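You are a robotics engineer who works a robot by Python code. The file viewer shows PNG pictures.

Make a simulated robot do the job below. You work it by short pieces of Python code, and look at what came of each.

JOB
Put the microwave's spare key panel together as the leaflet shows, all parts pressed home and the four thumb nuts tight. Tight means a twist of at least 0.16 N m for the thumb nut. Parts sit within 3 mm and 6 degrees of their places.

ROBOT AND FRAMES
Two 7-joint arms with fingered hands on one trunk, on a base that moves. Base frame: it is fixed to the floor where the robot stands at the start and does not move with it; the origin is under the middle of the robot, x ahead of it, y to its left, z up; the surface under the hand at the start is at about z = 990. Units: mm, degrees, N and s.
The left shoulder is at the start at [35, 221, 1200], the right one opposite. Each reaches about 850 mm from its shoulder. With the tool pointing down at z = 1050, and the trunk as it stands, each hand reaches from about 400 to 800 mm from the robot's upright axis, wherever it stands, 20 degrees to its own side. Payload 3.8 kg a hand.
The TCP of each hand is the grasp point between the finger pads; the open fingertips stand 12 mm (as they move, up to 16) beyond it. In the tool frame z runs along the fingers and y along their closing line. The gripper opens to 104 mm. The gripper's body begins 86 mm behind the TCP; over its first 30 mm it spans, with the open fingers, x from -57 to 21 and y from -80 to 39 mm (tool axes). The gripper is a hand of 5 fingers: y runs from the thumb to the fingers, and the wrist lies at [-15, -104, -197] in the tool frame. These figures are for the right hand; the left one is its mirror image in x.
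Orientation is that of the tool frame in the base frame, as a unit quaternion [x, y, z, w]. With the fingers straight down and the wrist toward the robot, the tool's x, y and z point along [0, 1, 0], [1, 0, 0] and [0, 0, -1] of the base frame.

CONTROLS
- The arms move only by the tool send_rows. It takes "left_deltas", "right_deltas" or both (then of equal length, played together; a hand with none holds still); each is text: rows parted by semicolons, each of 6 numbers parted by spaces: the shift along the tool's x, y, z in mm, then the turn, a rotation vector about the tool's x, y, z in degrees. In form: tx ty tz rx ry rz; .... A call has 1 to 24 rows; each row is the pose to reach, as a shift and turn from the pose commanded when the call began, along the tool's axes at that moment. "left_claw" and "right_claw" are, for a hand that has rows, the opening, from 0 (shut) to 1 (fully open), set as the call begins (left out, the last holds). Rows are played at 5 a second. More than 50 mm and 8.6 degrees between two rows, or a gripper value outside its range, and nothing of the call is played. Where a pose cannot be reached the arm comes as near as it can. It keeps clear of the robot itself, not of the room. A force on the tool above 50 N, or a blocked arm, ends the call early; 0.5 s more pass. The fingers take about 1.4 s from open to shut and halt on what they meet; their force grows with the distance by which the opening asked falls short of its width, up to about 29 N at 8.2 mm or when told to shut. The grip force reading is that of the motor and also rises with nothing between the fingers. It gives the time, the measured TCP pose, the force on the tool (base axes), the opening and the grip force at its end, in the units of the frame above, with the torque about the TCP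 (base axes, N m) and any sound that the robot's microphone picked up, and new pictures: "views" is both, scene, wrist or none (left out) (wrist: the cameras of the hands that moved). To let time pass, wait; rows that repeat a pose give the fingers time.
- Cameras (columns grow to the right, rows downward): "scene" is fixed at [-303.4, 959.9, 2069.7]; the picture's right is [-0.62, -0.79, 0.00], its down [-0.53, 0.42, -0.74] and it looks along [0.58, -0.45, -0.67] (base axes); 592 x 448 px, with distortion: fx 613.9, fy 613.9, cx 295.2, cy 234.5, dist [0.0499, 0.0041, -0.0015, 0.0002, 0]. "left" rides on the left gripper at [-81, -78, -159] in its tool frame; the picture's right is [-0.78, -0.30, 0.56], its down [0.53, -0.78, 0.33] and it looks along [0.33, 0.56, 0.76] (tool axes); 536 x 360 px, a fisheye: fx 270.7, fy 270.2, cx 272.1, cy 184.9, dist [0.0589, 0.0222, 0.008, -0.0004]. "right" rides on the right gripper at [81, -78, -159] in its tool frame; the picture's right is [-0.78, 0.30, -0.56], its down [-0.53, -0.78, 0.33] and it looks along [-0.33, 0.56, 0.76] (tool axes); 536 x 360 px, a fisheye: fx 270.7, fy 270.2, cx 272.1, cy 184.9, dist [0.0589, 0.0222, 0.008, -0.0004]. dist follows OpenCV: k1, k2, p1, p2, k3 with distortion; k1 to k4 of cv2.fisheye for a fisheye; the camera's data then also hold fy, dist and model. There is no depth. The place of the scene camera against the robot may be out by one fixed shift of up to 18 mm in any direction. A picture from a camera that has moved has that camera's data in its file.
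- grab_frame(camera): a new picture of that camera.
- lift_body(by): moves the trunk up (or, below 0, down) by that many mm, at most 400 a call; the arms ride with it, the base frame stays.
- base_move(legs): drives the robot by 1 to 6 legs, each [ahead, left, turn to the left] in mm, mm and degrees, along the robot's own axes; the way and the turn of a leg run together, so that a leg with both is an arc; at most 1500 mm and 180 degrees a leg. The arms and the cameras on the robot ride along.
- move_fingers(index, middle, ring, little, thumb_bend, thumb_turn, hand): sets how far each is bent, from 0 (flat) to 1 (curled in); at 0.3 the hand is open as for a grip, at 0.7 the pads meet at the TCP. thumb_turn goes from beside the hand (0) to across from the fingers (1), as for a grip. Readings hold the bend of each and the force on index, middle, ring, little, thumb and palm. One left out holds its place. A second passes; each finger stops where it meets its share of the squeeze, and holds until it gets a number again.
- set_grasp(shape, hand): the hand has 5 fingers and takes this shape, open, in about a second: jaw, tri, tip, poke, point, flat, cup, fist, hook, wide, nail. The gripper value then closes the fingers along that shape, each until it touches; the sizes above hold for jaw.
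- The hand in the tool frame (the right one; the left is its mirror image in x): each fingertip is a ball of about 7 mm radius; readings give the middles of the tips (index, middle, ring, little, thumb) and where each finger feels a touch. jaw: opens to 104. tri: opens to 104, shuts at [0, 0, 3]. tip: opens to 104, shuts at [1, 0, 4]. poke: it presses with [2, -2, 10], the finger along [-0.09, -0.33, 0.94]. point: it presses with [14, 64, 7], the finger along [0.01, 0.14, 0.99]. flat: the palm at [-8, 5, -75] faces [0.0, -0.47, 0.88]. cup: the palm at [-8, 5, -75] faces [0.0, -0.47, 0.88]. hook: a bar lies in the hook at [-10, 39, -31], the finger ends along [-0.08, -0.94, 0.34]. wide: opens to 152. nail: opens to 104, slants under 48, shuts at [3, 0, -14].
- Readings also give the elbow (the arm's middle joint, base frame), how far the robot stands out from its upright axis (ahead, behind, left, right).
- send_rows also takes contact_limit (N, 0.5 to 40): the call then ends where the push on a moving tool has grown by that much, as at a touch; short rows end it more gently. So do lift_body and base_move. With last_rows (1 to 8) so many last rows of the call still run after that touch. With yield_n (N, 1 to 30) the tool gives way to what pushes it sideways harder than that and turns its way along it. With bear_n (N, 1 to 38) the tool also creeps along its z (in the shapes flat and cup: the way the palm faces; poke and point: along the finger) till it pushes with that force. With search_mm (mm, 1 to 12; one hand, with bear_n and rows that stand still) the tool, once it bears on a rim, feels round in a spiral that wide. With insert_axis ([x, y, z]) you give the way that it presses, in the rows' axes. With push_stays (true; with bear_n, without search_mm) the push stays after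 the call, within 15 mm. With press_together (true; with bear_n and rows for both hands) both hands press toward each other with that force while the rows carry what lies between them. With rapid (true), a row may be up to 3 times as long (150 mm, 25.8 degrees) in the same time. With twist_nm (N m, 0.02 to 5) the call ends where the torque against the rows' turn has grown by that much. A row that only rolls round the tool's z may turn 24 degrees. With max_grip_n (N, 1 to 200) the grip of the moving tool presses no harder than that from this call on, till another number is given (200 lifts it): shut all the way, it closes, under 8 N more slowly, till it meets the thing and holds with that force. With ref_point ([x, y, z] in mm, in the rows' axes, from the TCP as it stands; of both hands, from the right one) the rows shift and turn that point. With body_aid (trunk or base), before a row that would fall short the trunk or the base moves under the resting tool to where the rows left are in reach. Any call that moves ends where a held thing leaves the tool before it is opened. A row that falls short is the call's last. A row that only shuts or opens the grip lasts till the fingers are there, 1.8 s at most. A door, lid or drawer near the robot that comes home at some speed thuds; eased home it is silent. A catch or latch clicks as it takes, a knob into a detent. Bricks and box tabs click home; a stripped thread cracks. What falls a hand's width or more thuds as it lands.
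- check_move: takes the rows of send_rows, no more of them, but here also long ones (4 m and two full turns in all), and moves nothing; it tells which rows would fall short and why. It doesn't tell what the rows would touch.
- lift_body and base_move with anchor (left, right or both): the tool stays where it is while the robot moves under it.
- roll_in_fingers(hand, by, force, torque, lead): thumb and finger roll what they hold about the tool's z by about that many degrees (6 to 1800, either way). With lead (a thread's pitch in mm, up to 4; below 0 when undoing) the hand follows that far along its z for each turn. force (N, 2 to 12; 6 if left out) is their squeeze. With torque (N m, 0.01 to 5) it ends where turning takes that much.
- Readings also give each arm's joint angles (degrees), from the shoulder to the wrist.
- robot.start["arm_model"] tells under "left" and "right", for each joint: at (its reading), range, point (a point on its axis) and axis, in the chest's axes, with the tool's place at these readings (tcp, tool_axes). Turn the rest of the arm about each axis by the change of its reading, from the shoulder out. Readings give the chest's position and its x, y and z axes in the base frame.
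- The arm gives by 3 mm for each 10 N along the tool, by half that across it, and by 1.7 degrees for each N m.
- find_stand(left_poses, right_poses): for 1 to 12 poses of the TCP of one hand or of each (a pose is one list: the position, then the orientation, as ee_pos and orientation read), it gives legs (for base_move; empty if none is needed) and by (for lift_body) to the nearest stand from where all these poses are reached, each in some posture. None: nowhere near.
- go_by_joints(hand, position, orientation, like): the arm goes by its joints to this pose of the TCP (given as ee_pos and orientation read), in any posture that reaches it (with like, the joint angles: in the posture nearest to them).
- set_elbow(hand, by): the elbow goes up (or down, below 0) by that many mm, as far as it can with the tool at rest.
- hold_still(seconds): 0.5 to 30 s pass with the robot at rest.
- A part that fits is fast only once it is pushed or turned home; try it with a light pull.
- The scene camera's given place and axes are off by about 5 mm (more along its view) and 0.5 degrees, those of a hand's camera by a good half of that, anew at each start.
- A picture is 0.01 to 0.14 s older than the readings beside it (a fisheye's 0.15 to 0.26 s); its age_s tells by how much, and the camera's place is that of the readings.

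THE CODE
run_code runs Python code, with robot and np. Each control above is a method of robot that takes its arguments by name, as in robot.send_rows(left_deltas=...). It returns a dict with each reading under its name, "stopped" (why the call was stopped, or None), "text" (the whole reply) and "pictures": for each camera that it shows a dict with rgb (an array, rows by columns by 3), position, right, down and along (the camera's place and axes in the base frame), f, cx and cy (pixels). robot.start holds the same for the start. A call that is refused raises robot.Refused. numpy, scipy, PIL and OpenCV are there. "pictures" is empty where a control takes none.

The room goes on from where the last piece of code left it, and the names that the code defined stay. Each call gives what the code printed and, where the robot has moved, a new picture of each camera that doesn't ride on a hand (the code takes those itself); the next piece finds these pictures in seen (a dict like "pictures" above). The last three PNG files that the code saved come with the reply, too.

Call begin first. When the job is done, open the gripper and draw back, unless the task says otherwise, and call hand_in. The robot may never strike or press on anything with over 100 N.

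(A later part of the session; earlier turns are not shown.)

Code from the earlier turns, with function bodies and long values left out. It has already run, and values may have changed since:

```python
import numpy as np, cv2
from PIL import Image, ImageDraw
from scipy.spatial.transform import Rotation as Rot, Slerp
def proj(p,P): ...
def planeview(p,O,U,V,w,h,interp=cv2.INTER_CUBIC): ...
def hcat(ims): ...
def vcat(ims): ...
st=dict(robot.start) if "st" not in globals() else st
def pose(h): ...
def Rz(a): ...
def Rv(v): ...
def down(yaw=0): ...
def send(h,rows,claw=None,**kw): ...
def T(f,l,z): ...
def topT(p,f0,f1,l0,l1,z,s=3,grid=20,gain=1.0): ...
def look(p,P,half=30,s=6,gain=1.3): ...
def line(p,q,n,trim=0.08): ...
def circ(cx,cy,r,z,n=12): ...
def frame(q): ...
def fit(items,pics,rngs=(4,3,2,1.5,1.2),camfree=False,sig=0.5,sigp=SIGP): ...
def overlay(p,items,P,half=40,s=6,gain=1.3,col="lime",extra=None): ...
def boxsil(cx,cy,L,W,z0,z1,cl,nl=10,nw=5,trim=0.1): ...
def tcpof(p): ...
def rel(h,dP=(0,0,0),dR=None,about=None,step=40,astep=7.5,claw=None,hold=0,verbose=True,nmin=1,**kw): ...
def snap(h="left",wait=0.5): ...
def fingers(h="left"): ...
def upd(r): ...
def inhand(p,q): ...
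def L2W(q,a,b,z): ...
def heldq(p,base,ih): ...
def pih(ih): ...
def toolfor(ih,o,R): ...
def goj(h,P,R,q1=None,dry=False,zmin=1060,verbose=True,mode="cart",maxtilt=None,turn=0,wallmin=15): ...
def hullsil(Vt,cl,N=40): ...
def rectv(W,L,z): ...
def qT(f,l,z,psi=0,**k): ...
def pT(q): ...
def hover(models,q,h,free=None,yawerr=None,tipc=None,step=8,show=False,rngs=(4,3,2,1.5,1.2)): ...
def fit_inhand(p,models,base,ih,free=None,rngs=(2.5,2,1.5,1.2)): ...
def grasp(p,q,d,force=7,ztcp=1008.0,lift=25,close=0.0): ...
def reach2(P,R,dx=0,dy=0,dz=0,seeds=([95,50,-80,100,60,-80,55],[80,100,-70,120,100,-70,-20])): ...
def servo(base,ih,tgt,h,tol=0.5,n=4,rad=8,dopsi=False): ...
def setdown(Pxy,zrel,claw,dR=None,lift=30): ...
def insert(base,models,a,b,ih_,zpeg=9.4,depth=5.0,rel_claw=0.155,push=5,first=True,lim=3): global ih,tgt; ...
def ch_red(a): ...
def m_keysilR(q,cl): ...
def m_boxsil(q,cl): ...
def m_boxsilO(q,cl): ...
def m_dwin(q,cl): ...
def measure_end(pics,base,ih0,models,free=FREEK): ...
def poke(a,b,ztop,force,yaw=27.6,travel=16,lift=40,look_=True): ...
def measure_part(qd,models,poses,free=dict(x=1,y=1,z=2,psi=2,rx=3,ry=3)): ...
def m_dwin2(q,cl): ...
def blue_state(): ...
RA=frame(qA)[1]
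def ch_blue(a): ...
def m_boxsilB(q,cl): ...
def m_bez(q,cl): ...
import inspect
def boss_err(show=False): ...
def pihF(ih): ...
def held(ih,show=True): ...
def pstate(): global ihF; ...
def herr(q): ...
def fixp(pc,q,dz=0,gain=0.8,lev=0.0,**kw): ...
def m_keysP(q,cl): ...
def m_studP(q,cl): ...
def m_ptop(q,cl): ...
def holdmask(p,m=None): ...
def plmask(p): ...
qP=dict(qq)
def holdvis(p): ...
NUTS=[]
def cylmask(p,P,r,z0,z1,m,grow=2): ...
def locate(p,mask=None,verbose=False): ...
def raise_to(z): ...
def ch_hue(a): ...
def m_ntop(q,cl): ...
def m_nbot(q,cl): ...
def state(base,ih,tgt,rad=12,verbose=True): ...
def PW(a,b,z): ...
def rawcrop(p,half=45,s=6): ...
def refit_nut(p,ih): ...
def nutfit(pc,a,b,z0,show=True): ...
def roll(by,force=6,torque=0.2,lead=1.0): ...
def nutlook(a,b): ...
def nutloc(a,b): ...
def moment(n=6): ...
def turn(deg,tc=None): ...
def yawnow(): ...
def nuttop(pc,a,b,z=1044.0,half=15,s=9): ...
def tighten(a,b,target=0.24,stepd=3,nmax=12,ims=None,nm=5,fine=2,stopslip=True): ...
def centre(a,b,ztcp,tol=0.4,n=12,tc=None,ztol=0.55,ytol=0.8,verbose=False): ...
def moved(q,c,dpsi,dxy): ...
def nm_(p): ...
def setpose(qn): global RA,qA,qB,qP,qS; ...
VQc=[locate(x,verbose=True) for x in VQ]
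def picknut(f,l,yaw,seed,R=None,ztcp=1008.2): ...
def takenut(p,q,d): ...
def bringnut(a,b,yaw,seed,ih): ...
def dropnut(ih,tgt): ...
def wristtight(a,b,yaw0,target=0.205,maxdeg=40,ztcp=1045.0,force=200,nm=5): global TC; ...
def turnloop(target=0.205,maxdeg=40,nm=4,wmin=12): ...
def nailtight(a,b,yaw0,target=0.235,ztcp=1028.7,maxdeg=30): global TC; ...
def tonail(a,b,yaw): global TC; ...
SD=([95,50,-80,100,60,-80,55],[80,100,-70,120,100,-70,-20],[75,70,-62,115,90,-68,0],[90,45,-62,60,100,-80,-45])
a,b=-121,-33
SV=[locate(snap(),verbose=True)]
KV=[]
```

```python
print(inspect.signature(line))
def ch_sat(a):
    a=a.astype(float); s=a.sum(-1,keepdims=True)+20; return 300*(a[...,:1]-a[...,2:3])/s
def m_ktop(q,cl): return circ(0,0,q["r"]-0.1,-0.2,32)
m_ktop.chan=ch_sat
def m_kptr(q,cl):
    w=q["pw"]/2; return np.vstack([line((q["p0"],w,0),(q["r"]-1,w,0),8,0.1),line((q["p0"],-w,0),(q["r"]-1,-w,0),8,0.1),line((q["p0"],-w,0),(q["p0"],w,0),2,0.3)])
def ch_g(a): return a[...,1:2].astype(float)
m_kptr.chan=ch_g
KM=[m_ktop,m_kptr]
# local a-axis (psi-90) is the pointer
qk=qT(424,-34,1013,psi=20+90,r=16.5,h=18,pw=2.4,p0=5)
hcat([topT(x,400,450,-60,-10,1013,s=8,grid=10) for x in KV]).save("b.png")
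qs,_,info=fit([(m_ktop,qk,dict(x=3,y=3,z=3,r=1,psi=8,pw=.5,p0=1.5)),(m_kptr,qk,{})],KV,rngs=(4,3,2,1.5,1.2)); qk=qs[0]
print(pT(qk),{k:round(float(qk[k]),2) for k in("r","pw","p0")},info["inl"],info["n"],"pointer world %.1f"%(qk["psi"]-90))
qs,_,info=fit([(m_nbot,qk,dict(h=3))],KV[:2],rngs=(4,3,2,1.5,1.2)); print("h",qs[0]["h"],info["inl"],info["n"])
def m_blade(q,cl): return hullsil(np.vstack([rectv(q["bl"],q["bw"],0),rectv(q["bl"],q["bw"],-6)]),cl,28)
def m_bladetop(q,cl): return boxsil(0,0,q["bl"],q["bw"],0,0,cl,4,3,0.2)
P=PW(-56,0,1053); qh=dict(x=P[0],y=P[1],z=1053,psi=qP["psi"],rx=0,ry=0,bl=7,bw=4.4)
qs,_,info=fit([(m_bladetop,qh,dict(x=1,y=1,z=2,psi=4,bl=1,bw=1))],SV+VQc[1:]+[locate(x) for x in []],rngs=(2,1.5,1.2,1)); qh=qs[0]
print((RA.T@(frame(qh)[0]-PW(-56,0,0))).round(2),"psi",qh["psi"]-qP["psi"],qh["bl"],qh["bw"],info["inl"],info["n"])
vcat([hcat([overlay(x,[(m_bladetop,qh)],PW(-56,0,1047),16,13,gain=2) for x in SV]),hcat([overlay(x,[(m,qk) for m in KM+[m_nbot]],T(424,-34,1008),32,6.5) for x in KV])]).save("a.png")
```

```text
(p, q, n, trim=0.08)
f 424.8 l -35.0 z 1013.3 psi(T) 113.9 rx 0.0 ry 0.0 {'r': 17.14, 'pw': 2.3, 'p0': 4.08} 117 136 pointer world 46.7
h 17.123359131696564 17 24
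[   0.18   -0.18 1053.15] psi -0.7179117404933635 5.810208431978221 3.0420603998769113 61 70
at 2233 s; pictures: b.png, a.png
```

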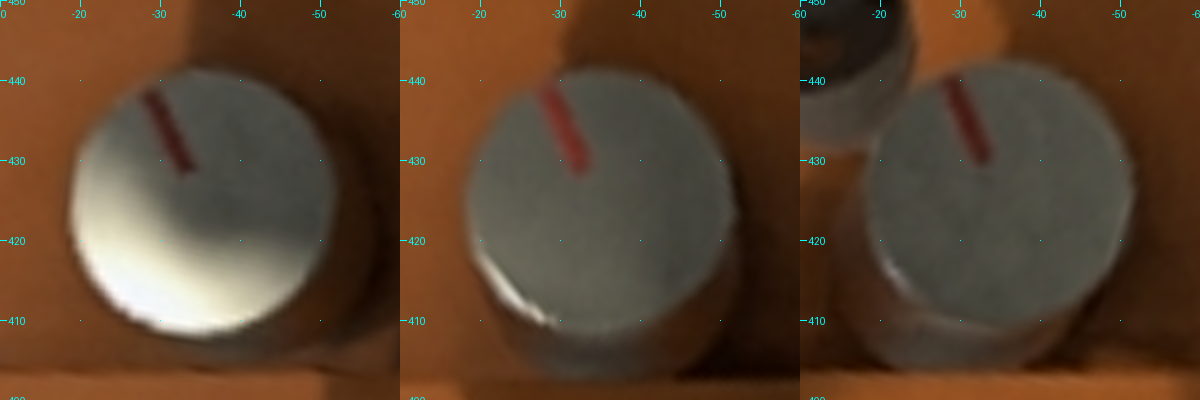

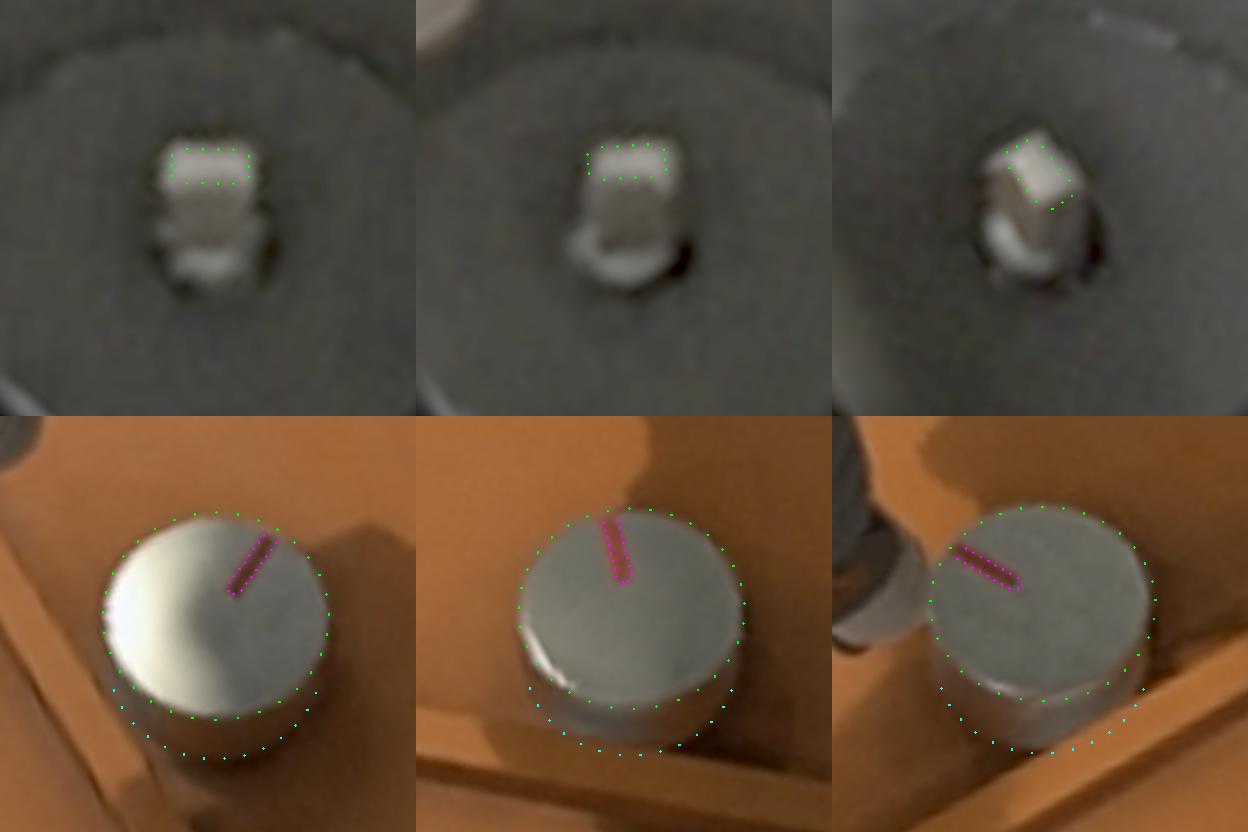

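```python
KB=dict(r=17.0,h=18.0,pw=2.3,p0=4.1); qk.update(KB)
for y in (-80,-70,45,55): print(y,reach2(T(490,90,1010),down(y),seeds=SD))
FREEK=dict(x=3,y=3,psi=5)
send("left",[[0]*6],claw=0.44)
p,q,d=hover(KM,qk,20,FREEK); rel("left",d,step=8,verbose=False)
p,q,d=hover(KM,q,8,FREEK,rngs=(2.5,2,1.5,1.2))
overlay(p,[(m,q) for m in KM],[q["x"],q["y"],1008],40,6).save("a.png")
pg,pl,ih0=grasp(p,q,d,force=7,ztcp=1009.5)
def refit_knob(p,ih,tilt=False):
    fr=dict(x=2,y=2,psi=4,r=.4); 
    if tilt: fr.update(rx=2,ry=2,z=.3)
    q,ih1,info=fit_inhand(p,KM,KB,ih,free=fr,rngs=(3,2.5,2,1.5,1.2)); print("  inhand",pih(ih1),"r %.2f"%q["r"],info["inl"],info["n"],"pointer %.1f"%(q["psi"]-90)); return ih1
ihk=refit_knob(pg,ih0); ihk=refit_knob(pl,ihk)
hcat([overlay(x,[(m,heldq(x,KB,ihk)) for m in KM+[m_nbot]],tcpof(x)[0],30,8) for x in (pg,pl)]).save("b.png")
```

```text
-80 (32, [77, 53, -62, 72, 109, -83, -64])
-70 (38, [74, 56, -59, 78, 105, -77, -53])
45 (23, [96, 54, -92, 103, 54, -92, 94])
55 (20, [103, 50, -100, 100, 59, -95, 104])
  part f 425.2 l -34.7 z 1013.3 psi(T) 113.9 rx 0.0 ry 0.0 inl 37 / 41 pinch off [-1.5  0.3 22.4]
  part f 425.0 l -33.6 z 1013.3 psi(T) 113.3 rx 0.0 ry 0.0 inl 24 / 27 pinch off [ 1.3 -0.2 12.6]
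   w 30.7 ff [5.9, 0.0, 0.0, 0.0, 5.9, 0.1] tips [[-0.4, 20.3, 4.5], [9.0, -4.4, -58.1], [0.3, -23.1, 2.6]] touch [[0.0, 16.2, 4.7], None, None, None, [-0.3, -16.6, 3.7]] meanF [0.05, 0.18, 0.02]
  grasp z 1009.2 ih0 (array([ 2.46,  0.18, -4.03]), array([  0.19,  -0.02, 168.98])) w 30.7 [6.0, 0.1, 0.0, 0.0, 5.9, 0.0]
  inhand (array([ 1.37, -0.73, -4.03]), array([  0.19,  -0.02, 168.23])) r 16.85 40 45 pointer 46.8
  inhand (array([ 1.34, -0.82, -4.03]), array([  0.19,  -0.02, 168.5 ])) r 16.43 34 41 pointer 46.6
at 2244 s; pictures: scene, a.png, b.png
```

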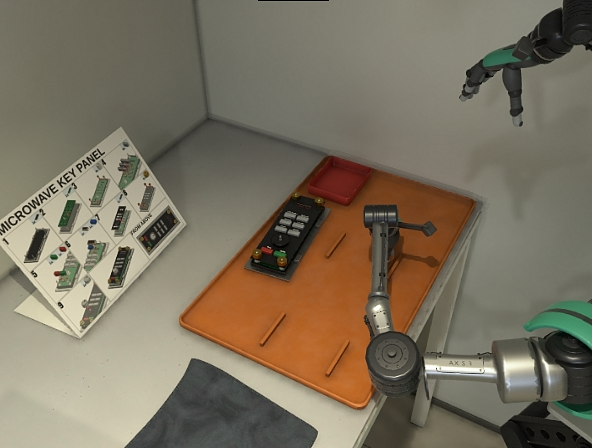

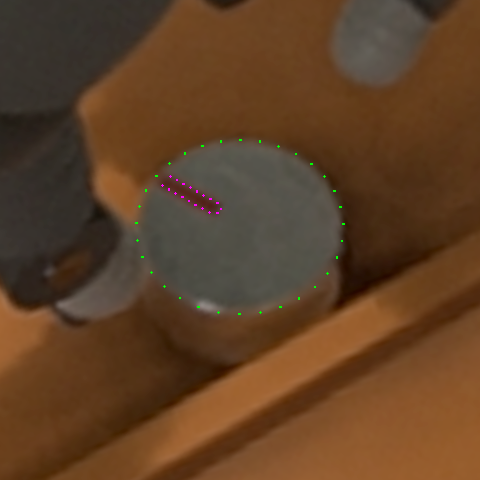

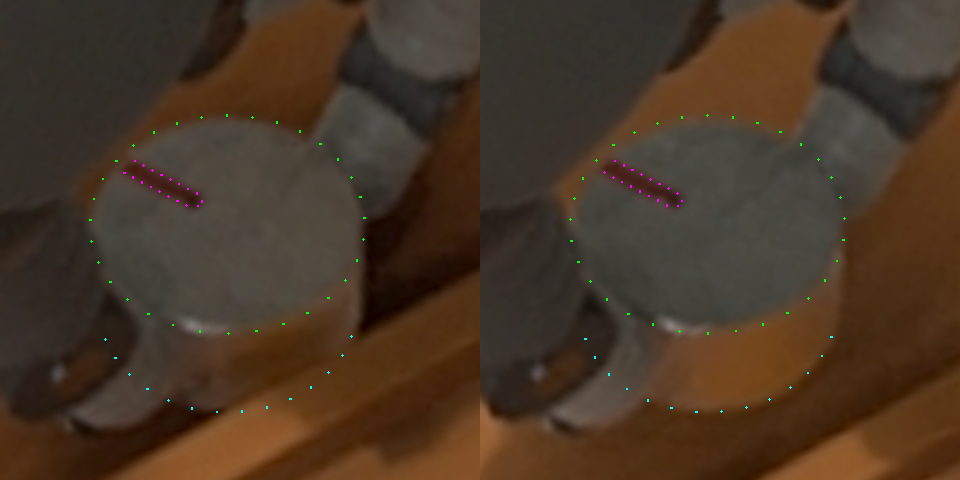

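```python
rel("left",[0,0,12],verbose=False)
goj("left",T(490,90,1046),down(-78),q1=[77,53,-62,72,109,-83,-64],zmin=1025)
p=setdown(T(490,90,0),1009.3,0.44,lift=35)
q=heldq(p,KB,ihk); q.update(z=1013.3,rx=0,ry=0)
goj("left",np.array([q["x"],q["y"],1058.]),down(45),q1=[96,54,-92,103,54,-92,94],zmin=1028)
p,q,d=hover(KM,q,20,FREEK); rel("left",d,step=8,verbose=False)
p,q,d=hover(KM,q,8,FREEK,rngs=(2.5,2,1.5,1.2))
overlay(p,[(m,q) for m in KM],[q["x"],q["y"],1008],40,6).save("a.png")
```

```text
goj q1 [ 81.  53. -61.  73. 109. -85. -59.] margin 30 n 1 wall/elbow/lowest [ 275.   67. 1030.] tilt 3 jump 48
left p [ 415.7  272.5 1047. ] z [ 0. -0. -1.] yaw -77.9 F [-0.3, -0.4, 0.1] M [-0.02, 0.01, -0.02] w 30.4 gf 7.1 ff [6.0, 0.0, 0.1, 0.0, 5.9, 0.0] | stop: None
   q [79.7, 53.0, -59.8, 73.1, 108.1, -85.4, -59.1]
left p [ 418.7  272.5 1009.3] z [-0. -0. -1.] yaw -77.8 F [-0.7, 0.3, 1.7] M [-0.01, -0.01, 0.01] w 27.8 gf 7.0 ff [6.2, 0.0, 0.0, 0.1, 6.4, 0.0] | stop: stopped in row 12 (left hand): the force on the tool changed by as much as was asked; the commanded pose now lies on the row's line, as far along as the tool got
   w 27.8 ff [6.2, 0.0, 0.0, 0.1, 6.4, 0.0] tips [[0.7, 20.8, 3.5], [9.1, -2.7, -58.9], [-0.3, -23.1, 2.6]] touch [[0.6, 15.7, 3.7], None, None, None, [-0.4, -17.4, 3.6]] meanF None
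   w 43.6 ff [0.0, 0.0, 0.1, 0.0, 0.0, 0.0] tips [[-0.3, 30.5, 4.0], [9.5, -4.0, -48.0], [0.3, -30.6, 3.0]] touch None meanF [0.12, 0.13, 0.46]
goj q1 [100.  53. -89. 102.  57. -96.  90.] margin 19 n 3 wall/elbow/lowest [ 347.   75. 1033.] tilt 4 jump 50
left p [ 419.   275.1 1059.5] z [ 0.  0. -1.] yaw 45.1 F [0.2, -0.2, -0.9] M [0.0, 0.0, 0.01] w 44.0 gf 0.0 ff [0.0, 0.0, 0.0, 0.0, 0.0, 0.1] | stop: None
   q [97.8, 53.3, -86.4, 102.0, 55.8, -96.8, 89.8]
  part f 494.3 l 87.5 z 1013.3 psi(T) 92.3 rx 0.0 ry 0.0 inl 46 / 48 pinch off [-2.6  1.1 21.8]
  part f 493.5 l 88.9 z 1013.3 psi(T) 83.0 rx 0.0 ry 0.0 inl 27 / 31 pinch off [-0.4 -0.4 13.4]
at 2263 s; pictures: scene, a.png
```

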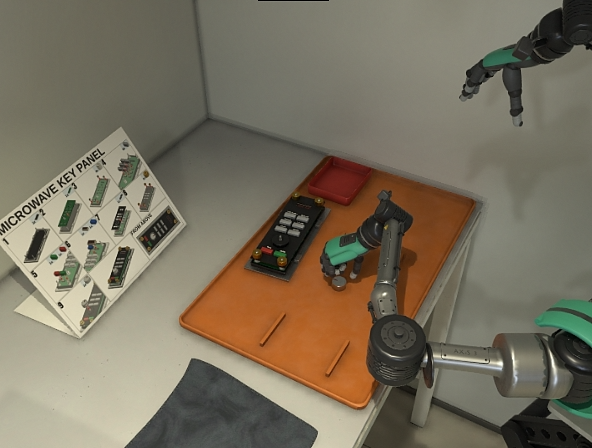

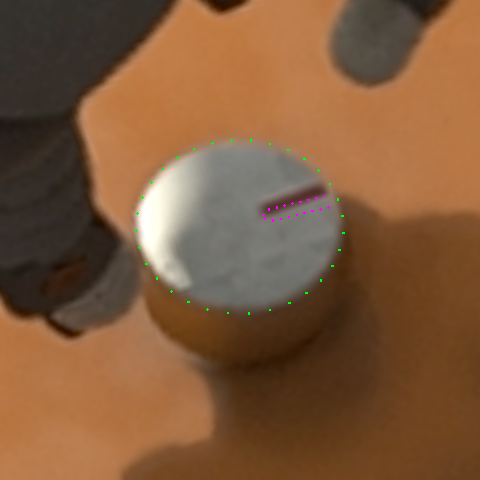

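```python
from scipy.ndimage import map_coordinates
def ptr_angle(p,q):
    o,R=frame(q); th=np.radians(np.arange(-180,180,0.5)); rr=np.arange(6,14.1,0.5)
    X=o+(rr[:,None,None]*(np.cos(th)[None,:,None]*R[:,0]+np.sin(th)[None,:,None]*R[:,1])); uv=proj(p,X.reshape(-1,3))
    A=np.stack([map_coordinates(p["rgb"][...,c].astype(float),[uv[:,1],uv[:,0]],order=1) for c in range(3)],-1).reshape(len(rr),len(th),3)
    red=((A[...,0]-A[...,1])/(A.sum(-1)+20)); prof=red.mean(0); k=np.argmax(prof); dth=(th-th[k]+np.pi)%(2*np.pi)-np.pi
    w=np.clip(prof-np.median(prof)-0.3*(prof[k]-np.median(prof)),0,None)*(np.abs(dth)<0.45)
    return np.degrees(th[k]+(w*dth).sum()/w.sum())
q["psi"]+=ptr_angle(p,q); print(pT(q))
p,q,d=hover(KM,q,8,FREEK,rngs=(1.5,1.2,1.0)); print("colour corr",ptr_angle(p,q))
pg,pl,ih0=grasp(p,q,d,force=7,ztcp=1009.5)
def refit_knob(p,ih,tilt=False):
    q,ih1,info=fit_inhand(p,[m_ktop],KB,ih,free=dict(x=2,y=2,r=.4),rngs=(3,2.5,2,1.5,1.2)); q["psi"]+=ptr_angle(p,q); pa=q["psi"]; ih1=inhand(p,q)
    fr=dict(x=1,y=1,psi=2,r=.4)
    if tilt: fr.update(rx=2,ry=2,z=.3)
    q,ih1,info=fit_inhand(p,KM+([m_nbot] if tilt else []),KB,ih1,free=fr,rngs=(1.2,1.0,1.0)); pe=q["psi"]; q["psi"]+=0.5*ptr_angle(p,q); ih1=inhand(p,q)
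    print("  inhand",pih(ih1),"r %.2f"%q["r"],info["inl"],info["n"],"pointer %.1f (colour %.1f edges %.1f) tilt %.1f %.1f"%(q["psi"]-90,pa-90,pe-90,q["rx"],q["ry"])); return ih1
ihk=refit_knob(pg,ih0); ihk=refit_knob(pl,ihk); refit_knob(pl,ihk,tilt=True)
hcat([overlay(x,[(m,heldq(x,KB,ihk)) for m in KM+[m_nbot]],tcpof(x)[0],30,8) for x in (pg,pl)]).save("b.png")
```

```text
f 493.5 l 88.9 z 1013.3 psi(T) 94.5 rx 0.0 ry 0.0
  part f 493.5 l 89.1 z 1013.3 psi(T) 93.1 rx 0.0 ry 0.0 inl 39 / 39 pinch off [-0.4 -0.5 13.5]
colour corr 0.22109590686348413
   w 25.6 ff [7.1, 0.0, 0.0, 0.1, 7.3, 0.1] tips [[-0.2, 19.5, 3.7], [7.9, -3.8, -55.1], [0.3, -23.4, 3.6]] touch [[0.2, 16.0, 3.3], None, None, None, [0.9, -18.0, 2.9]] meanF [0.14, -0.04, -0.07]
  grasp z 1009.3 ih0 (array([ 1.02, -1.69, -4.03]), array([  0.1 ,   0.2 , -71.04])) w 24.5 [7.2, 0.0, 0.1, 0.0, 7.4, 0.0]
  inhand (array([ 0.34, -1.47, -4.02]), array([  0.1 ,   0.2 , -71.16])) r 16.60 43 46 pointer 26.1 (colour 26.4 edges 26.0) tilt 0.0 0.0
  inhand (array([ 0.34, -2.02, -4.02]), array([  0.09,   0.2 , -73.13])) r 16.38 40 45 pointer 28.1 (colour 28.4 edges 28.0) tilt 0.1 0.1
  inhand (array([ 0.34, -1.97, -4.  ]), array([ -0.17,  -0.65, -72.67])) r 16.39 43 50 pointer 27.6 (colour 28.4 edges 27.6) tilt 0.2 -0.7
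at 2271 s; pictures: scene, b.png
```

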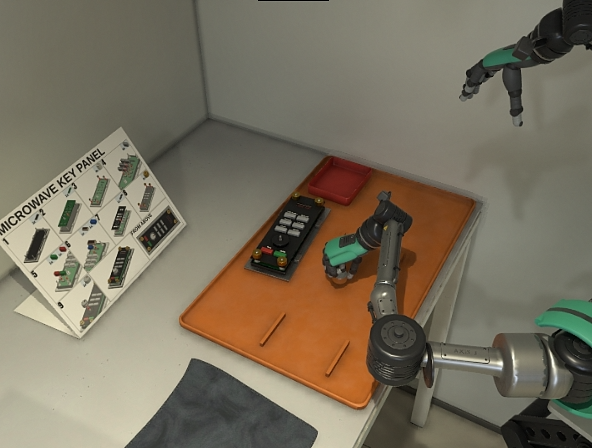

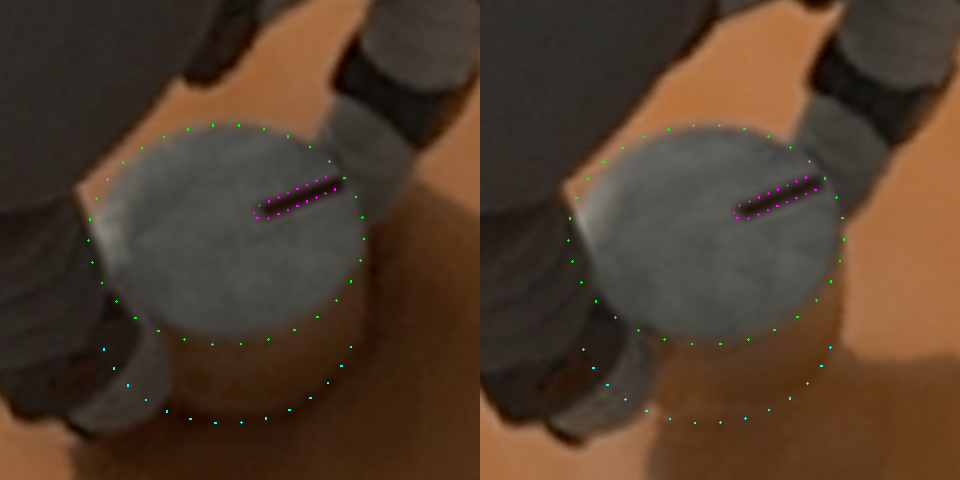

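```python
raise_to(1105)
goj("left",T(490,80,1105),down(-42),q1=[80,58,-62,92,85,-68,-8],zmin=1080)
ihk=refit_knob(snap(),ihk)
r=upd(robot.base_move(legs=[[130,0,0]])); print(r["robot x, y, heading"],r["stopped"]); fingers()
ihk=refit_knob(snap(),ihk)
Pt,Rt=toolfor(ihk,PW(-56,0,1053.1+18+22),Rz(qP["psi"]-90))
print(reach2(Pt,Rt,seeds=SD),np.degrees(np.arctan2(Rt[1,1],Rt[0,1])))
goj("left",Pt,Rt,q1=[84,52,-60,68,95,-76,-32],zmin=1065)
tgt=PW(-56,0,1053.1)
p=snap(); ihk=refit_knob(p,ihk); refit_knob(p,ihk,tilt=True); pc,q,bot,e=state(KB,ihk,tgt,rad=18)
overlay(pc,[(m,q) for m in KM+[m_nbot]]+[(m_bladetop,qh),(m_keysP,qP)],tgt+[0,0,12],55,8,gain=1.8).save("b.png")
```

```text
goj q1 [ 83.  60. -59.  91.  93. -74. -14.] margin 41 n 2 wall/elbow/lowest [ 345.   96. 1085.] tilt 5 jump 53
left p [ 420.6  263.2 1105.2] z [ 0.  0. -1.] yaw -41.9 F [0.0, -0.4, -0.6] M [-0.03, -0.02, -0.01] w 25.2 gf 7.3 ff [7.2, 0.1, 0.0, 0.1, 7.5, 0.1] | stop: None
   q [83.4, 60.3, -59.3, 90.5, 93.2, -74.7, -13.9]
  inhand (array([-0.44, -1.58, -4.02]), array([  0.08,   0.21, -78.07])) r 16.54 31 39 pointer -53.8 (colour -54.7 edges -54.5) tilt 0.1 0.0
[-6.0, 0.3, 0.1] None
   w 25.2 ff [7.2, 0.1, 0.0, 0.1, 7.4, 0.1] tips [[-0.2, 19.5, 3.7], [8.7, -1.5, -58.8], [0.4, -23.9, 2.9]] touch [[0.5, 16.0, 2.6], None, None, None, [1.6, -17.3, 2.8]] meanF None
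  inhand (array([ 1.06, -2.03, -4.02]), array([  0.1 ,   0.2 , -71.28])) r 16.71 27 33 pointer -60.5 (colour -59.7 edges -60.4) tilt 0.1 -0.1
(39, [84, 54, -59, 71, 94, -76, -27]) -42.01987544926637
goj q1 [ 85.  54. -60.  71.  94. -76. -27.] margin 39 n 1 wall/elbow/lowest [ 338.   92. 1078.] tilt 0 jump 19
left p [ 599.3  311.1 1089.3] z [-0. -0. -1.] yaw -42.1 F [-0.2, 0.1, -1.1] M [0.0, 0.0, -0.04] w 25.2 gf 7.0 ff [7.3, 0.0, 0.0, 0.1, 7.5, 0.0] | stop: None
   q [84.9, 53.9, -60.5, 71.6, 94.2, -75.3, -27.2]
  inhand (array([ 0.3 , -1.82, -4.02]), array([  0.09,   0.2 , -75.34])) r 16.85 21 36 pointer -56.6 (colour -55.8 edges -56.9) tilt 0.0 -0.0
  inhand (array([ 0.37, -1.25, -4.05]), array([ -1.57,   0.2 , -73.62])) r 16.89 34 45 pointer -58.3 (colour -55.8 edges -58.1) tilt -0.1 -1.6
  err a,b,z [ 1.23  0.22 23.32] psi 4.2 rx 0.1 ry 0.0 | cam [ 1.1 -0.1  0.3] 245 / 273 F [-0.1, -0.29, -0.14]
at 2280 s; pictures: scene, b.png
```

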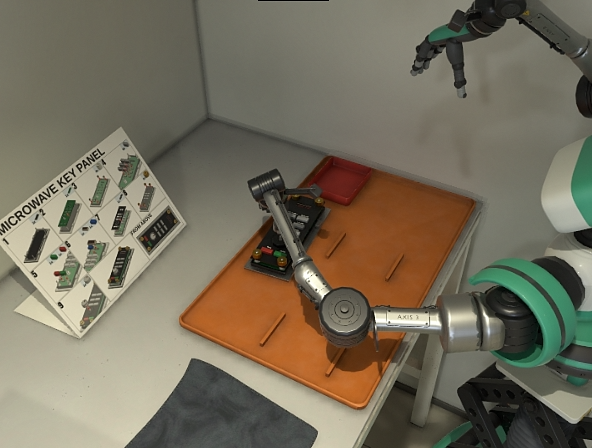

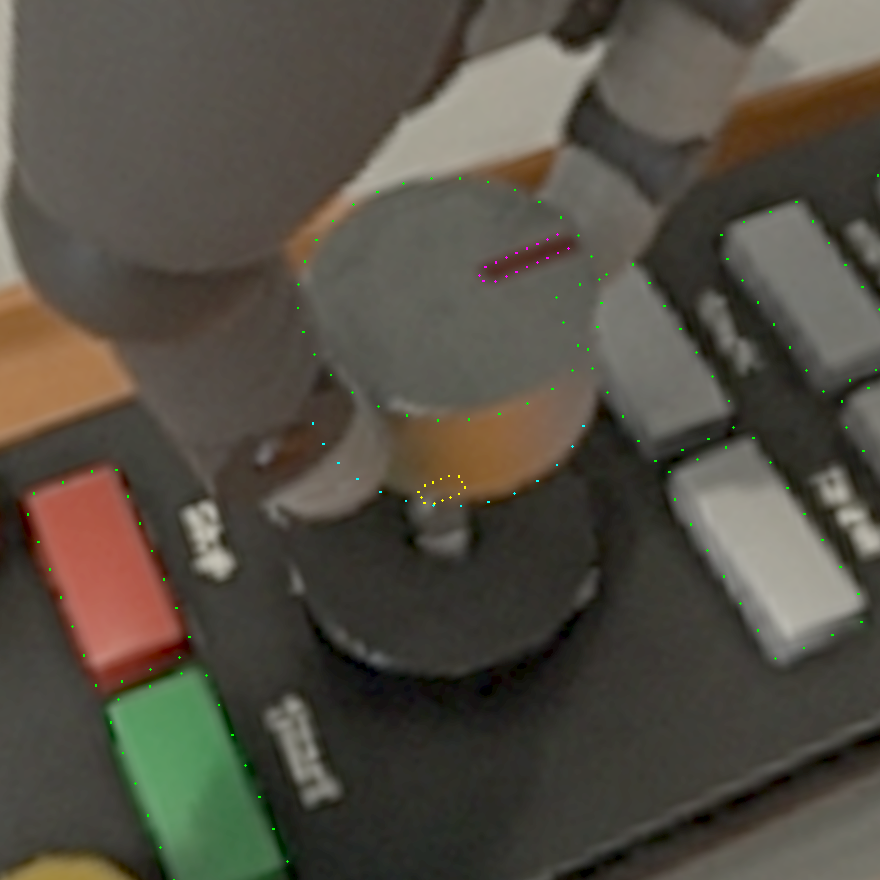

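```python
def handtop(p,z=-4.02,half=22,s=10):
    Pc,Rc=tcpof(p); n=int(2*half*s)
    return planeview(p,Pc+Rc@[half,half,z],-Rc[:,0]/s,-Rc[:,1]/s,n,n)
def ptr_line(p,z=-4.02):
    A=handtop(p,z).astype(float); red=(A[...,0]-A[...,1])/(A.sum(-1)+20); yy,xx=np.mgrid[:440,:440]; X=22-xx/10; Y=22-yy/10
    o=ihk[0]; u=ihk[1][:2,0]; U=(X-o[0])*u[0]+(Y-o[1])*u[1]; V=-(X-o[0])*u[1]+(Y-o[1])*u[0]
    g=A[...,1]; out=[]
    for u0 in np.arange(6,14.1,1):
        m=(np.abs(U-u0)<0.5)&(np.abs(V)<4.5); bg=np.percentile(g[m],80); w=np.clip(bg-g[m]-0.25*(bg-g[m].min()),0,None); out.append((u0,(w*V[m]).sum()/w.sum()))
    out=np.array(out); k=np.polyfit(out[:,0],out[:,1],1)
    m=(np.abs(V-np.polyval(k,U))<0.7); prof=np.array([g[m&(np.abs(U-u0)<0.15)].mean() for u0 in np.arange(0,9,0.1)]); hl=(prof[:10].mean()+prof[-20:].mean())/2
    return np.degrees(np.arctan(k[0])),np.polyval(k,10),np.argmax(prof<hl)*0.1
p2=snap()
for x in (pg,pl,p,p2): print(np.round(ptr_line(x),2))
def m_ktopL(q,cl): return circ(0,0,q["r"]-0.1,-0.2,32)
ims=[]
for x in (pg,pl,p2):
    q_,ih_,info=fit_inhand(x,[m_ktopL,m_ktop,m_kptr],KB,ihk,free=dict(x=2,y=2,psi=4,r=.4),rngs=(1.5,1.2,1.0,1.0)); print(pih(ih_),"r %.2f"%q_["r"],info["inl"],info["n"])
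    im=Image.fromarray((255*(handtop(x)/255.)**(1/1.6)).astype(np.uint8)); dd=ImageDraw.Draw(im); cx,cy=(22-ih_[0][0])*10,(22-ih_[0][1])*10
    for t in np.radians(np.arange(0,360,10)): dd.point([cx+168*np.cos(t),cy+168*np.sin(t)],fill="lime")
    u=ih_[1][:2,0]
    for t in range(0,170,10): dd.point([cx-t*u[0],cy-t*u[1]],fill="cyan")
    ims.append(im)
hcat(ims).save("a.png")
```

```text
[5.81 0.59 4.7 ]
[3.9  0.42 4.4 ]
[5.14 0.06 4.5 ]
[5.16 0.08 4.4 ]
(array([ 0.37, -1.3 , -4.02]), array([  0.1 ,   0.2 , -70.74])) r 16.58 65 75
(array([ 0.26, -1.69, -4.02]), array([  0.09,   0.2 , -72.92])) r 16.46 61 74
(array([ 0.71, -1.7 , -4.02]), array([  0.09,   0.2 , -72.69])) r 16.83 42 56
at 2281 s; pictures: scene, a.png
```

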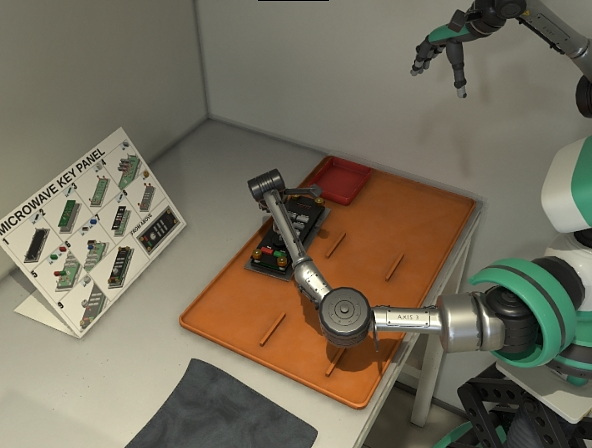

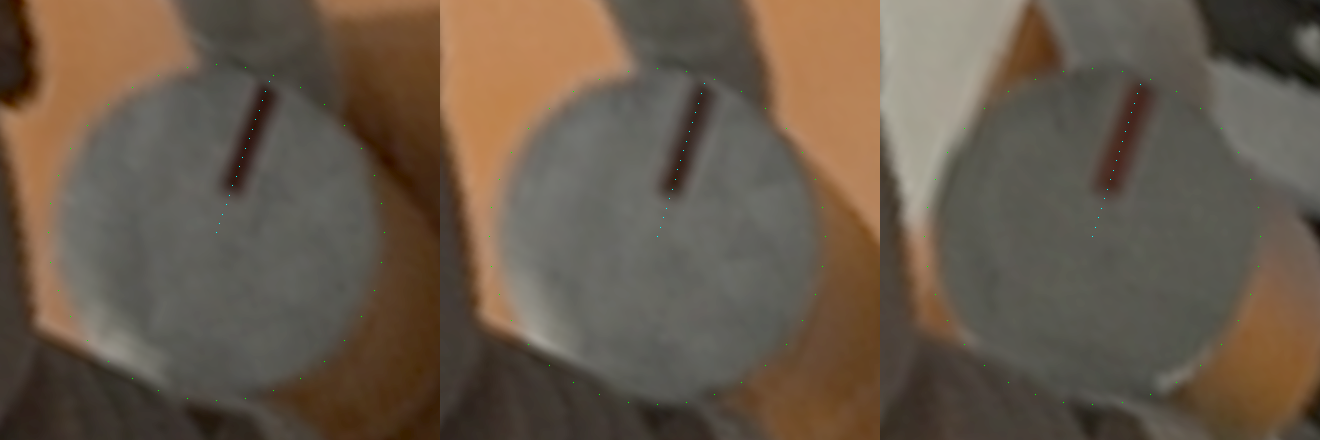

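```python
def refit_knob(p,ih):
    q_,ih_,info=fit_inhand(p,[m_ktopL,m_ktop,m_kptr],KB,ih,free=dict(x=1,y=1,psi=2.5,r=.4),rngs=(1.5,1.2,1.0,1.0)); print("  inhand",pih(ih_),"r %.2f"%q_["r"],info["inl"],info["n"],"line",np.round(ptr_line(p),2)); return ih_
ihk=(np.array([0.75,-1.65,-4.02]),Rz(0.4)@ih_[1]); print(pih(ihk))
pc,q,bot,e=servo(KB,ihk,tgt,8,n=1,rad=18,dopsi=True); refit_knob(pc,ihk)
pc,q,bot,e=servo(KB,ihk,tgt,2.2,tol=0.45,n=6,rad=18,dopsi=True); ih_=refit_knob(pc,ihk)
im0=overlay(pc,[(m,q) for m in KM+[m_nbot]]+[(m_bladetop,qh),(m_bez,qP)],tgt+[0,0,6],35,7,gain=1.8)
ims=[im0]
if np.hypot(*e[:2])<0.6 and np.linalg.norm(ih_[0]-ihk[0])<0.6:
    r=rel("left",[0,0,-e[2]-12],step=0.7,contact_limit=3,verbose=False); pc,q,bot,e=state(KB,ihk,tgt,rad=18); fingers(); refit_knob(pc,ihk); print(bot)
    ims.append(overlay(pc,[(m,q) for m in KM+[m_nbot]]+[(m_bladetop,qh),(m_bez,qP)],tgt+[0,0,6],35,7,gain=1.8))
hcat(ims).save("b.png")
```

```text
(array([ 0.75, -1.65, -4.02]), array([  0.09,   0.2 , -72.29]))
  err a,b,z [ 1.22  0.68 23.36] psi 1.1 rx 0.1 ry 0.0 | cam [1.1 0.  0.3] 243 / 270 F [0.01, -0.08, -0.43]
  err a,b,z [-0.62  0.64  7.29] psi 0.2 rx 0.1 ry 0.2 | cam [1.8 0.1 1. ] 230 / 270 F [0.12, 0.42, -0.32]
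  inhand (array([ 0.48, -2.06, -4.02]), array([  0.09,   0.2 , -71.58])) r 17.30 46 54 line [3.16 0.47 3.5 ]
  err a,b,z [-0.76  0.94  7.17] psi 0.2 rx 0.2 ry 0.1 | cam [1.7 0.1 1.4] 229 / 270 F [0.4, 0.4, -0.03]
  err a,b,z [ 0.71 -0.65  2.64] psi 0.2 rx 0.1 ry 0.1 | cam [ 1.4 -0.1  0. ] 224 / 261 F [-0.33, 0.08, -0.27]
  err a,b,z [-0.27 -0.66  2.26] psi 0.1 rx 0.2 ry 0.1 | cam [ 2.  -0.6  0.3] 227 / 263 F [0.0, -0.01, -0.21]
  err a,b,z [0.52 0.08 2.66] psi 0.2 rx 0.1 ry 0.1 | cam [ 2.1 -0.3  0.6] 235 / 265 F [-0.01, -0.24, -0.12]
  err a,b,z [0.63 0.03 2.59] psi 0.2 rx 0.1 ry 0.1 | cam [ 2.1 -0.4  0.5] 231 / 265 F [0.15, 0.23, -0.19]
  err a,b,z [-0.32 -0.16  2.13] psi 0.2 rx 0.2 ry 0.1 | cam [ 1.6 -0.4  0.8] 231 / 266 F [-0.37, -0.15, -0.24]
  inhand (array([ 0.31, -1.8 , -4.02]), array([  0.09,   0.2 , -73.14])) r 17.07 41 52 line [-0.28  0.26  3.6 ]
left p [ 597.5  313.2 1062.5] z [ 0. -0. -1.] yaw -42.9 F [-0.2, 0.1, 1.2] M [0.0, 0.0, 0.0] w 22.1 gf 7.2 ff [6.0, 0.0, 0.1, 0.0, 5.6, 0.0] | stop: stopped in row 15 (left hand): the force on the tool changed by as much as was asked; the commanded pose now lies on the row's line, as far along as the tool got
  err a,b,z [-0.95  0.02 -4.29] psi 0.2 rx 0.1 ry 0.1 | cam [ 1.3 -0.6  1.3] 222 / 259 F [-0.45, -0.04, 1.63]
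   w 22.1 ff [6.0, 0.0, 0.0, 0.0, 5.5, 0.0] tips [[0.1, 16.3, 3.9], [8.7, -1.5, -58.8], [0.2, -19.9, 2.8]] touch [[0.1, 13.8, 3.3], None, None, None, [-0.5, -18.9, 2.0]] meanF [-0.45, -0.04, 1.63]
  inhand (array([ 1.43, -1.1 , -4.02]), array([  0.1 ,   0.2 , -70.41])) r 17.37 30 35 line [ 1.36 -2.69  4.2 ]
[ 597.72  314.66 1048.81]
at 2292 s; pictures: scene, b.png
```

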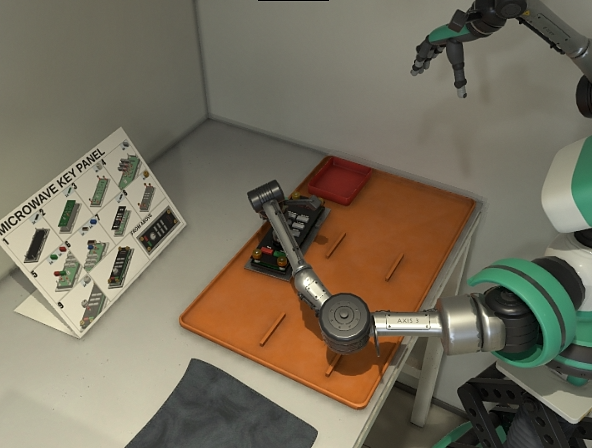

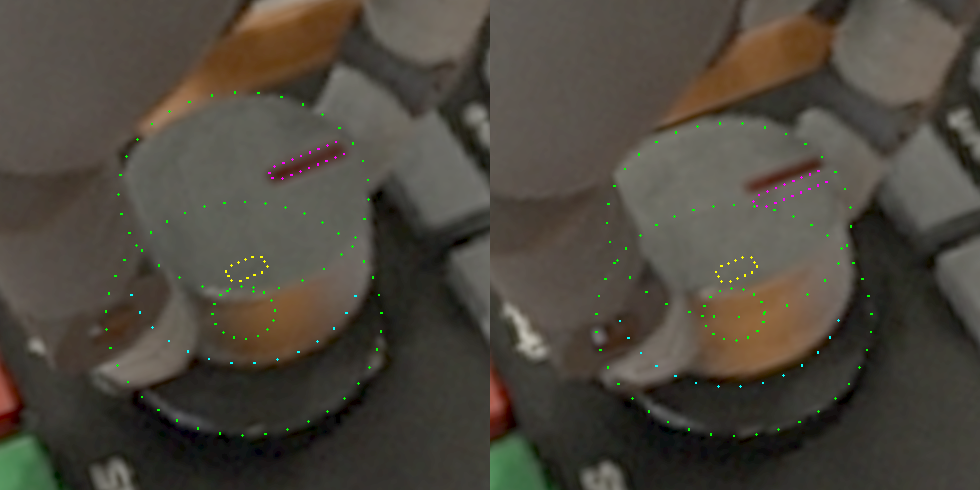

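```python
p=snap(); fingers()
best=None
for rx,ry,dz in [(0,0,0),(0,10,0),(0,-10,0),(0,0,-3),(0,6,-2),(0,-6,-2),(0,15,-1),(0,-15,-1)]:
    Rr=Rv([rx,ry,0]); c=np.array([0.5,-1.7,3.3]); ih=(c+Rr@(ihk[0]-c)+[0,0,dz],Rr@ihk[1])
    q_,ih_,info=fit_inhand(p,[m_ktopL,m_ktop,m_kptr,m_nbot],KB,ih,free=dict(x=2,y=2,z=2,psi=3,rx=6,ry=6),rngs=(3,2,1.5,1.2,1.0)); print((rx,ry,dz),ih_[0].round(2),"tilt",round(q_["rx"],1),round(q_["ry"],1),"psi %.1f"%(q_["psi"]-qP["psi"]),info["inl"],info["n"])
    if best is None or info["inl"]>best[0]: best=(info["inl"],q_,ih_)
hcat([rawcrop(p2,50,5),rawcrop(p,50,5),overlay(p,[(m,best[1]) for m in KM+[m_nbot]],tcpof(p)[0],31,8,gain=1.8)]).save("b.png")
```

```text
w 22.0 ff [6.0, 0.0, 0.0, 0.0, 5.6, 0.0] tips [[0.1, 16.3, 3.9], [8.7, -1.5, -58.8], [0.2, -19.9, 2.8]] touch [[-0.1, 14.1, 2.5], None, None, None, [0.3, -18.2, 1.8]] meanF [-0.45, 0.45, 1.27]
(0, 0, 0) [ 2.1  -0.78 -2.83] tilt 0.7 -4.3 psi -2.4 40 46
(0, 10, 0) [ 1.9  -0.65 -2.89] tilt 3.0 -4.9 psi -1.0 38 46
(0, -10, 0) [ 3.36 -0.81 -3.88] tilt -6.2 3.4 psi -2.8 58 63
(0, 0, -3) [ 2.91 -1.16 -4.64] tilt -5.7 3.6 psi -2.4 58 63
(0, 6, -2) [ 1.76 -0.83 -3.33] tilt 2.4 -4.2 psi -1.6 38 47
(0, -6, -2) [ 3.12 -1.03 -4.34] tilt -6.1 3.6 psi -2.8 58 63
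(0, 15, -1) [ 1.64 -0.69 -3.05] tilt 4.4 -5.1 psi 0.3 36 45
(0, -15, -1) [ 3.29 -1.   -4.59] tilt -6.5 5.3 psi -4.6 55 62
at 2293 s; pictures: scene, b.png
```

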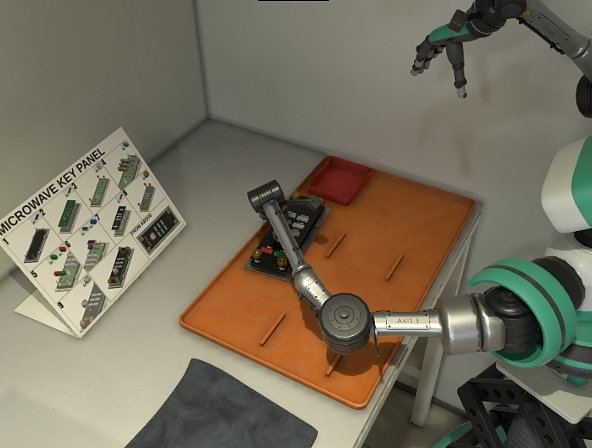

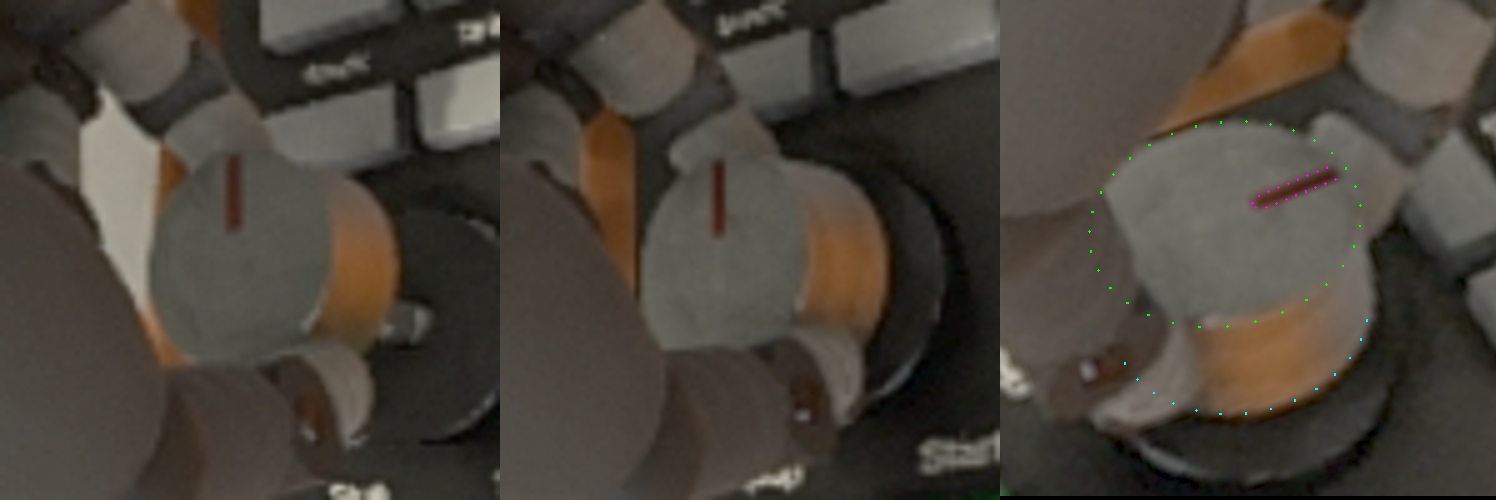

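```python
def kstate(ih,show=True):
    p=snap()
    q_,ih_,info=fit_inhand(p,[m_ktopL,m_ktop,m_kptr,m_nbot],KB,ih,free=dict(x=2,y=2,z=0.7,psi=3,rx=4,ry=4),rngs=(2,1.5,1.2,1.0))
    q=heldq(p,KB,ih_); m=cylmask(p,[q["x"],q["y"]],19,q["z"]-19,q["z"]+2,p["mask"].copy()); pc=locate(p,m); q=heldq(pc,KB,ih_)
    top=RA.T@(L2W(q,0,0,0)-tgt); bot=RA.T@(L2W(q,0,0,-18)-tgt)
    print("  inhand",ih_[0].round(2),info["inl"],info["n"],"| top",top.round(2),"bottom",bot.round(2),"psi %.1f tilt %.1f %.1f"%(q["psi"]-qP["psi"],q["rx"],q["ry"]),"F",st.get("left_mean force"),"w",st["left_gripper_width"],[st["left_finger forces"][i] for i in (0,4)])
    return pc,q,ih_
pc,q,ih1=kstate((np.array([3.1,-1.0,-4.2]),best[2][1]))
overlay(pc,[(m,q) for m in KM+[m_nbot]]+[(m_bladetop,qh),(m_bez,qP)],tgt+[0,0,3],32,10,gain=1.8).save("b.png")
```

```text
inhand [ 3.44 -1.   -4.09] 58 64 | top [-1.15  2.78 13.78] bottom [ 0.31  0.67 -4.04] psi -4.7 tilt -7.4 3.6 F [-0.27, -0.09, 1.05] w 22.0 [6.0, 5.5]
at 2293 s; pictures: scene, b.png
```

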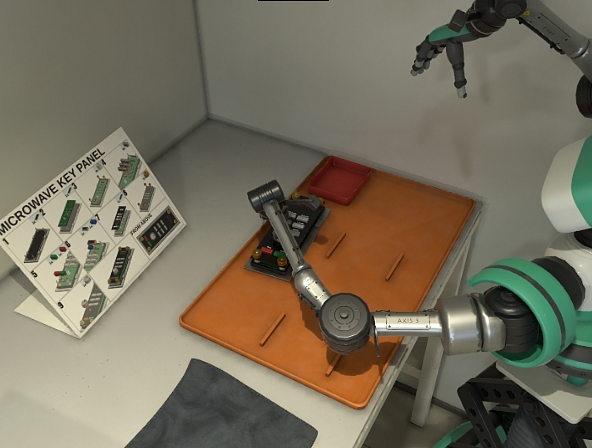

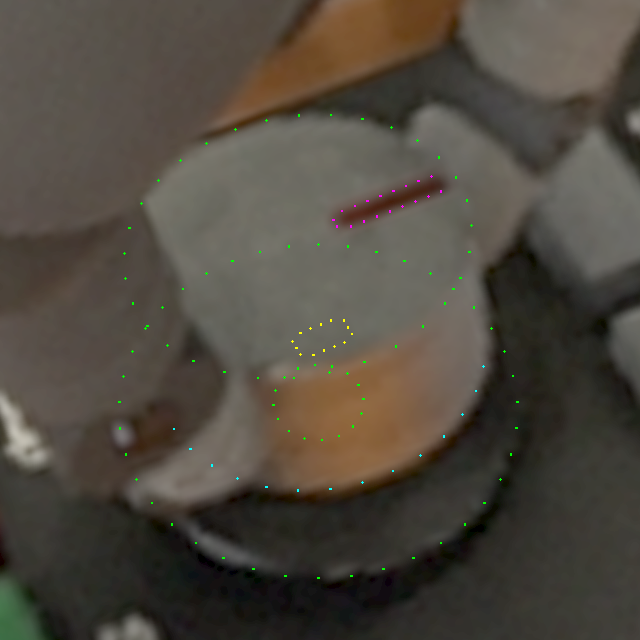

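```python
def kfix(pc,q,dz=0,gain=1.0,gxy=1.0,**kw):
    o,R=frame(q); dR=Rz(qP["psi"]-90)@R.T; dR=Rot.from_rotvec(Rot.from_matrix(dR).as_rotvec()*gain).as_matrix()
    c=L2W(q,0,0,-15); d=(tgt-c)*gxy; d[2]=dz; Pc,_=tcpof(pc)
    return rel("left",d,dR,about=pose("left")[0]+(c-Pc),verbose=False,step=1.0,astep=1.5,**kw)
kfix(pc,q,dz=1.0,gain=0.9,gxy=0.7,contact_limit=4); pc,q,ih1=kstate(ih1); fingers()
overlay(pc,[(m,q) for m in KM+[m_nbot]]+[(m_bladetop,qh),(m_bez,qP)],tgt+[0,0,3],32,10,gain=1.8).save("b.png")
```

```text
inhand [ 4.04 -0.99 -4.39] 58 65 | top [-0.86  0.73 15.71] bottom [-0.98 -0.58 -2.24] psi 1.1 tilt -1.7 3.8 F [0.05, -0.17, -0.18] w 24.7 [2.6, 2.7]
   w 24.7 ff [2.6, 0.0, 0.0, 0.0, 2.7, 0.0] tips [[-0.1, 16.1, 2.9], [8.4, -4.5, -54.9], [-0.8, -19.1, 2.7]] touch [[0.4, 14.6, 2.7], None, None, None, [-1.6, -19.1, 1.9]] meanF [0.05, -0.17, -0.18]
at 2295 s; pictures: scene, b.png
```

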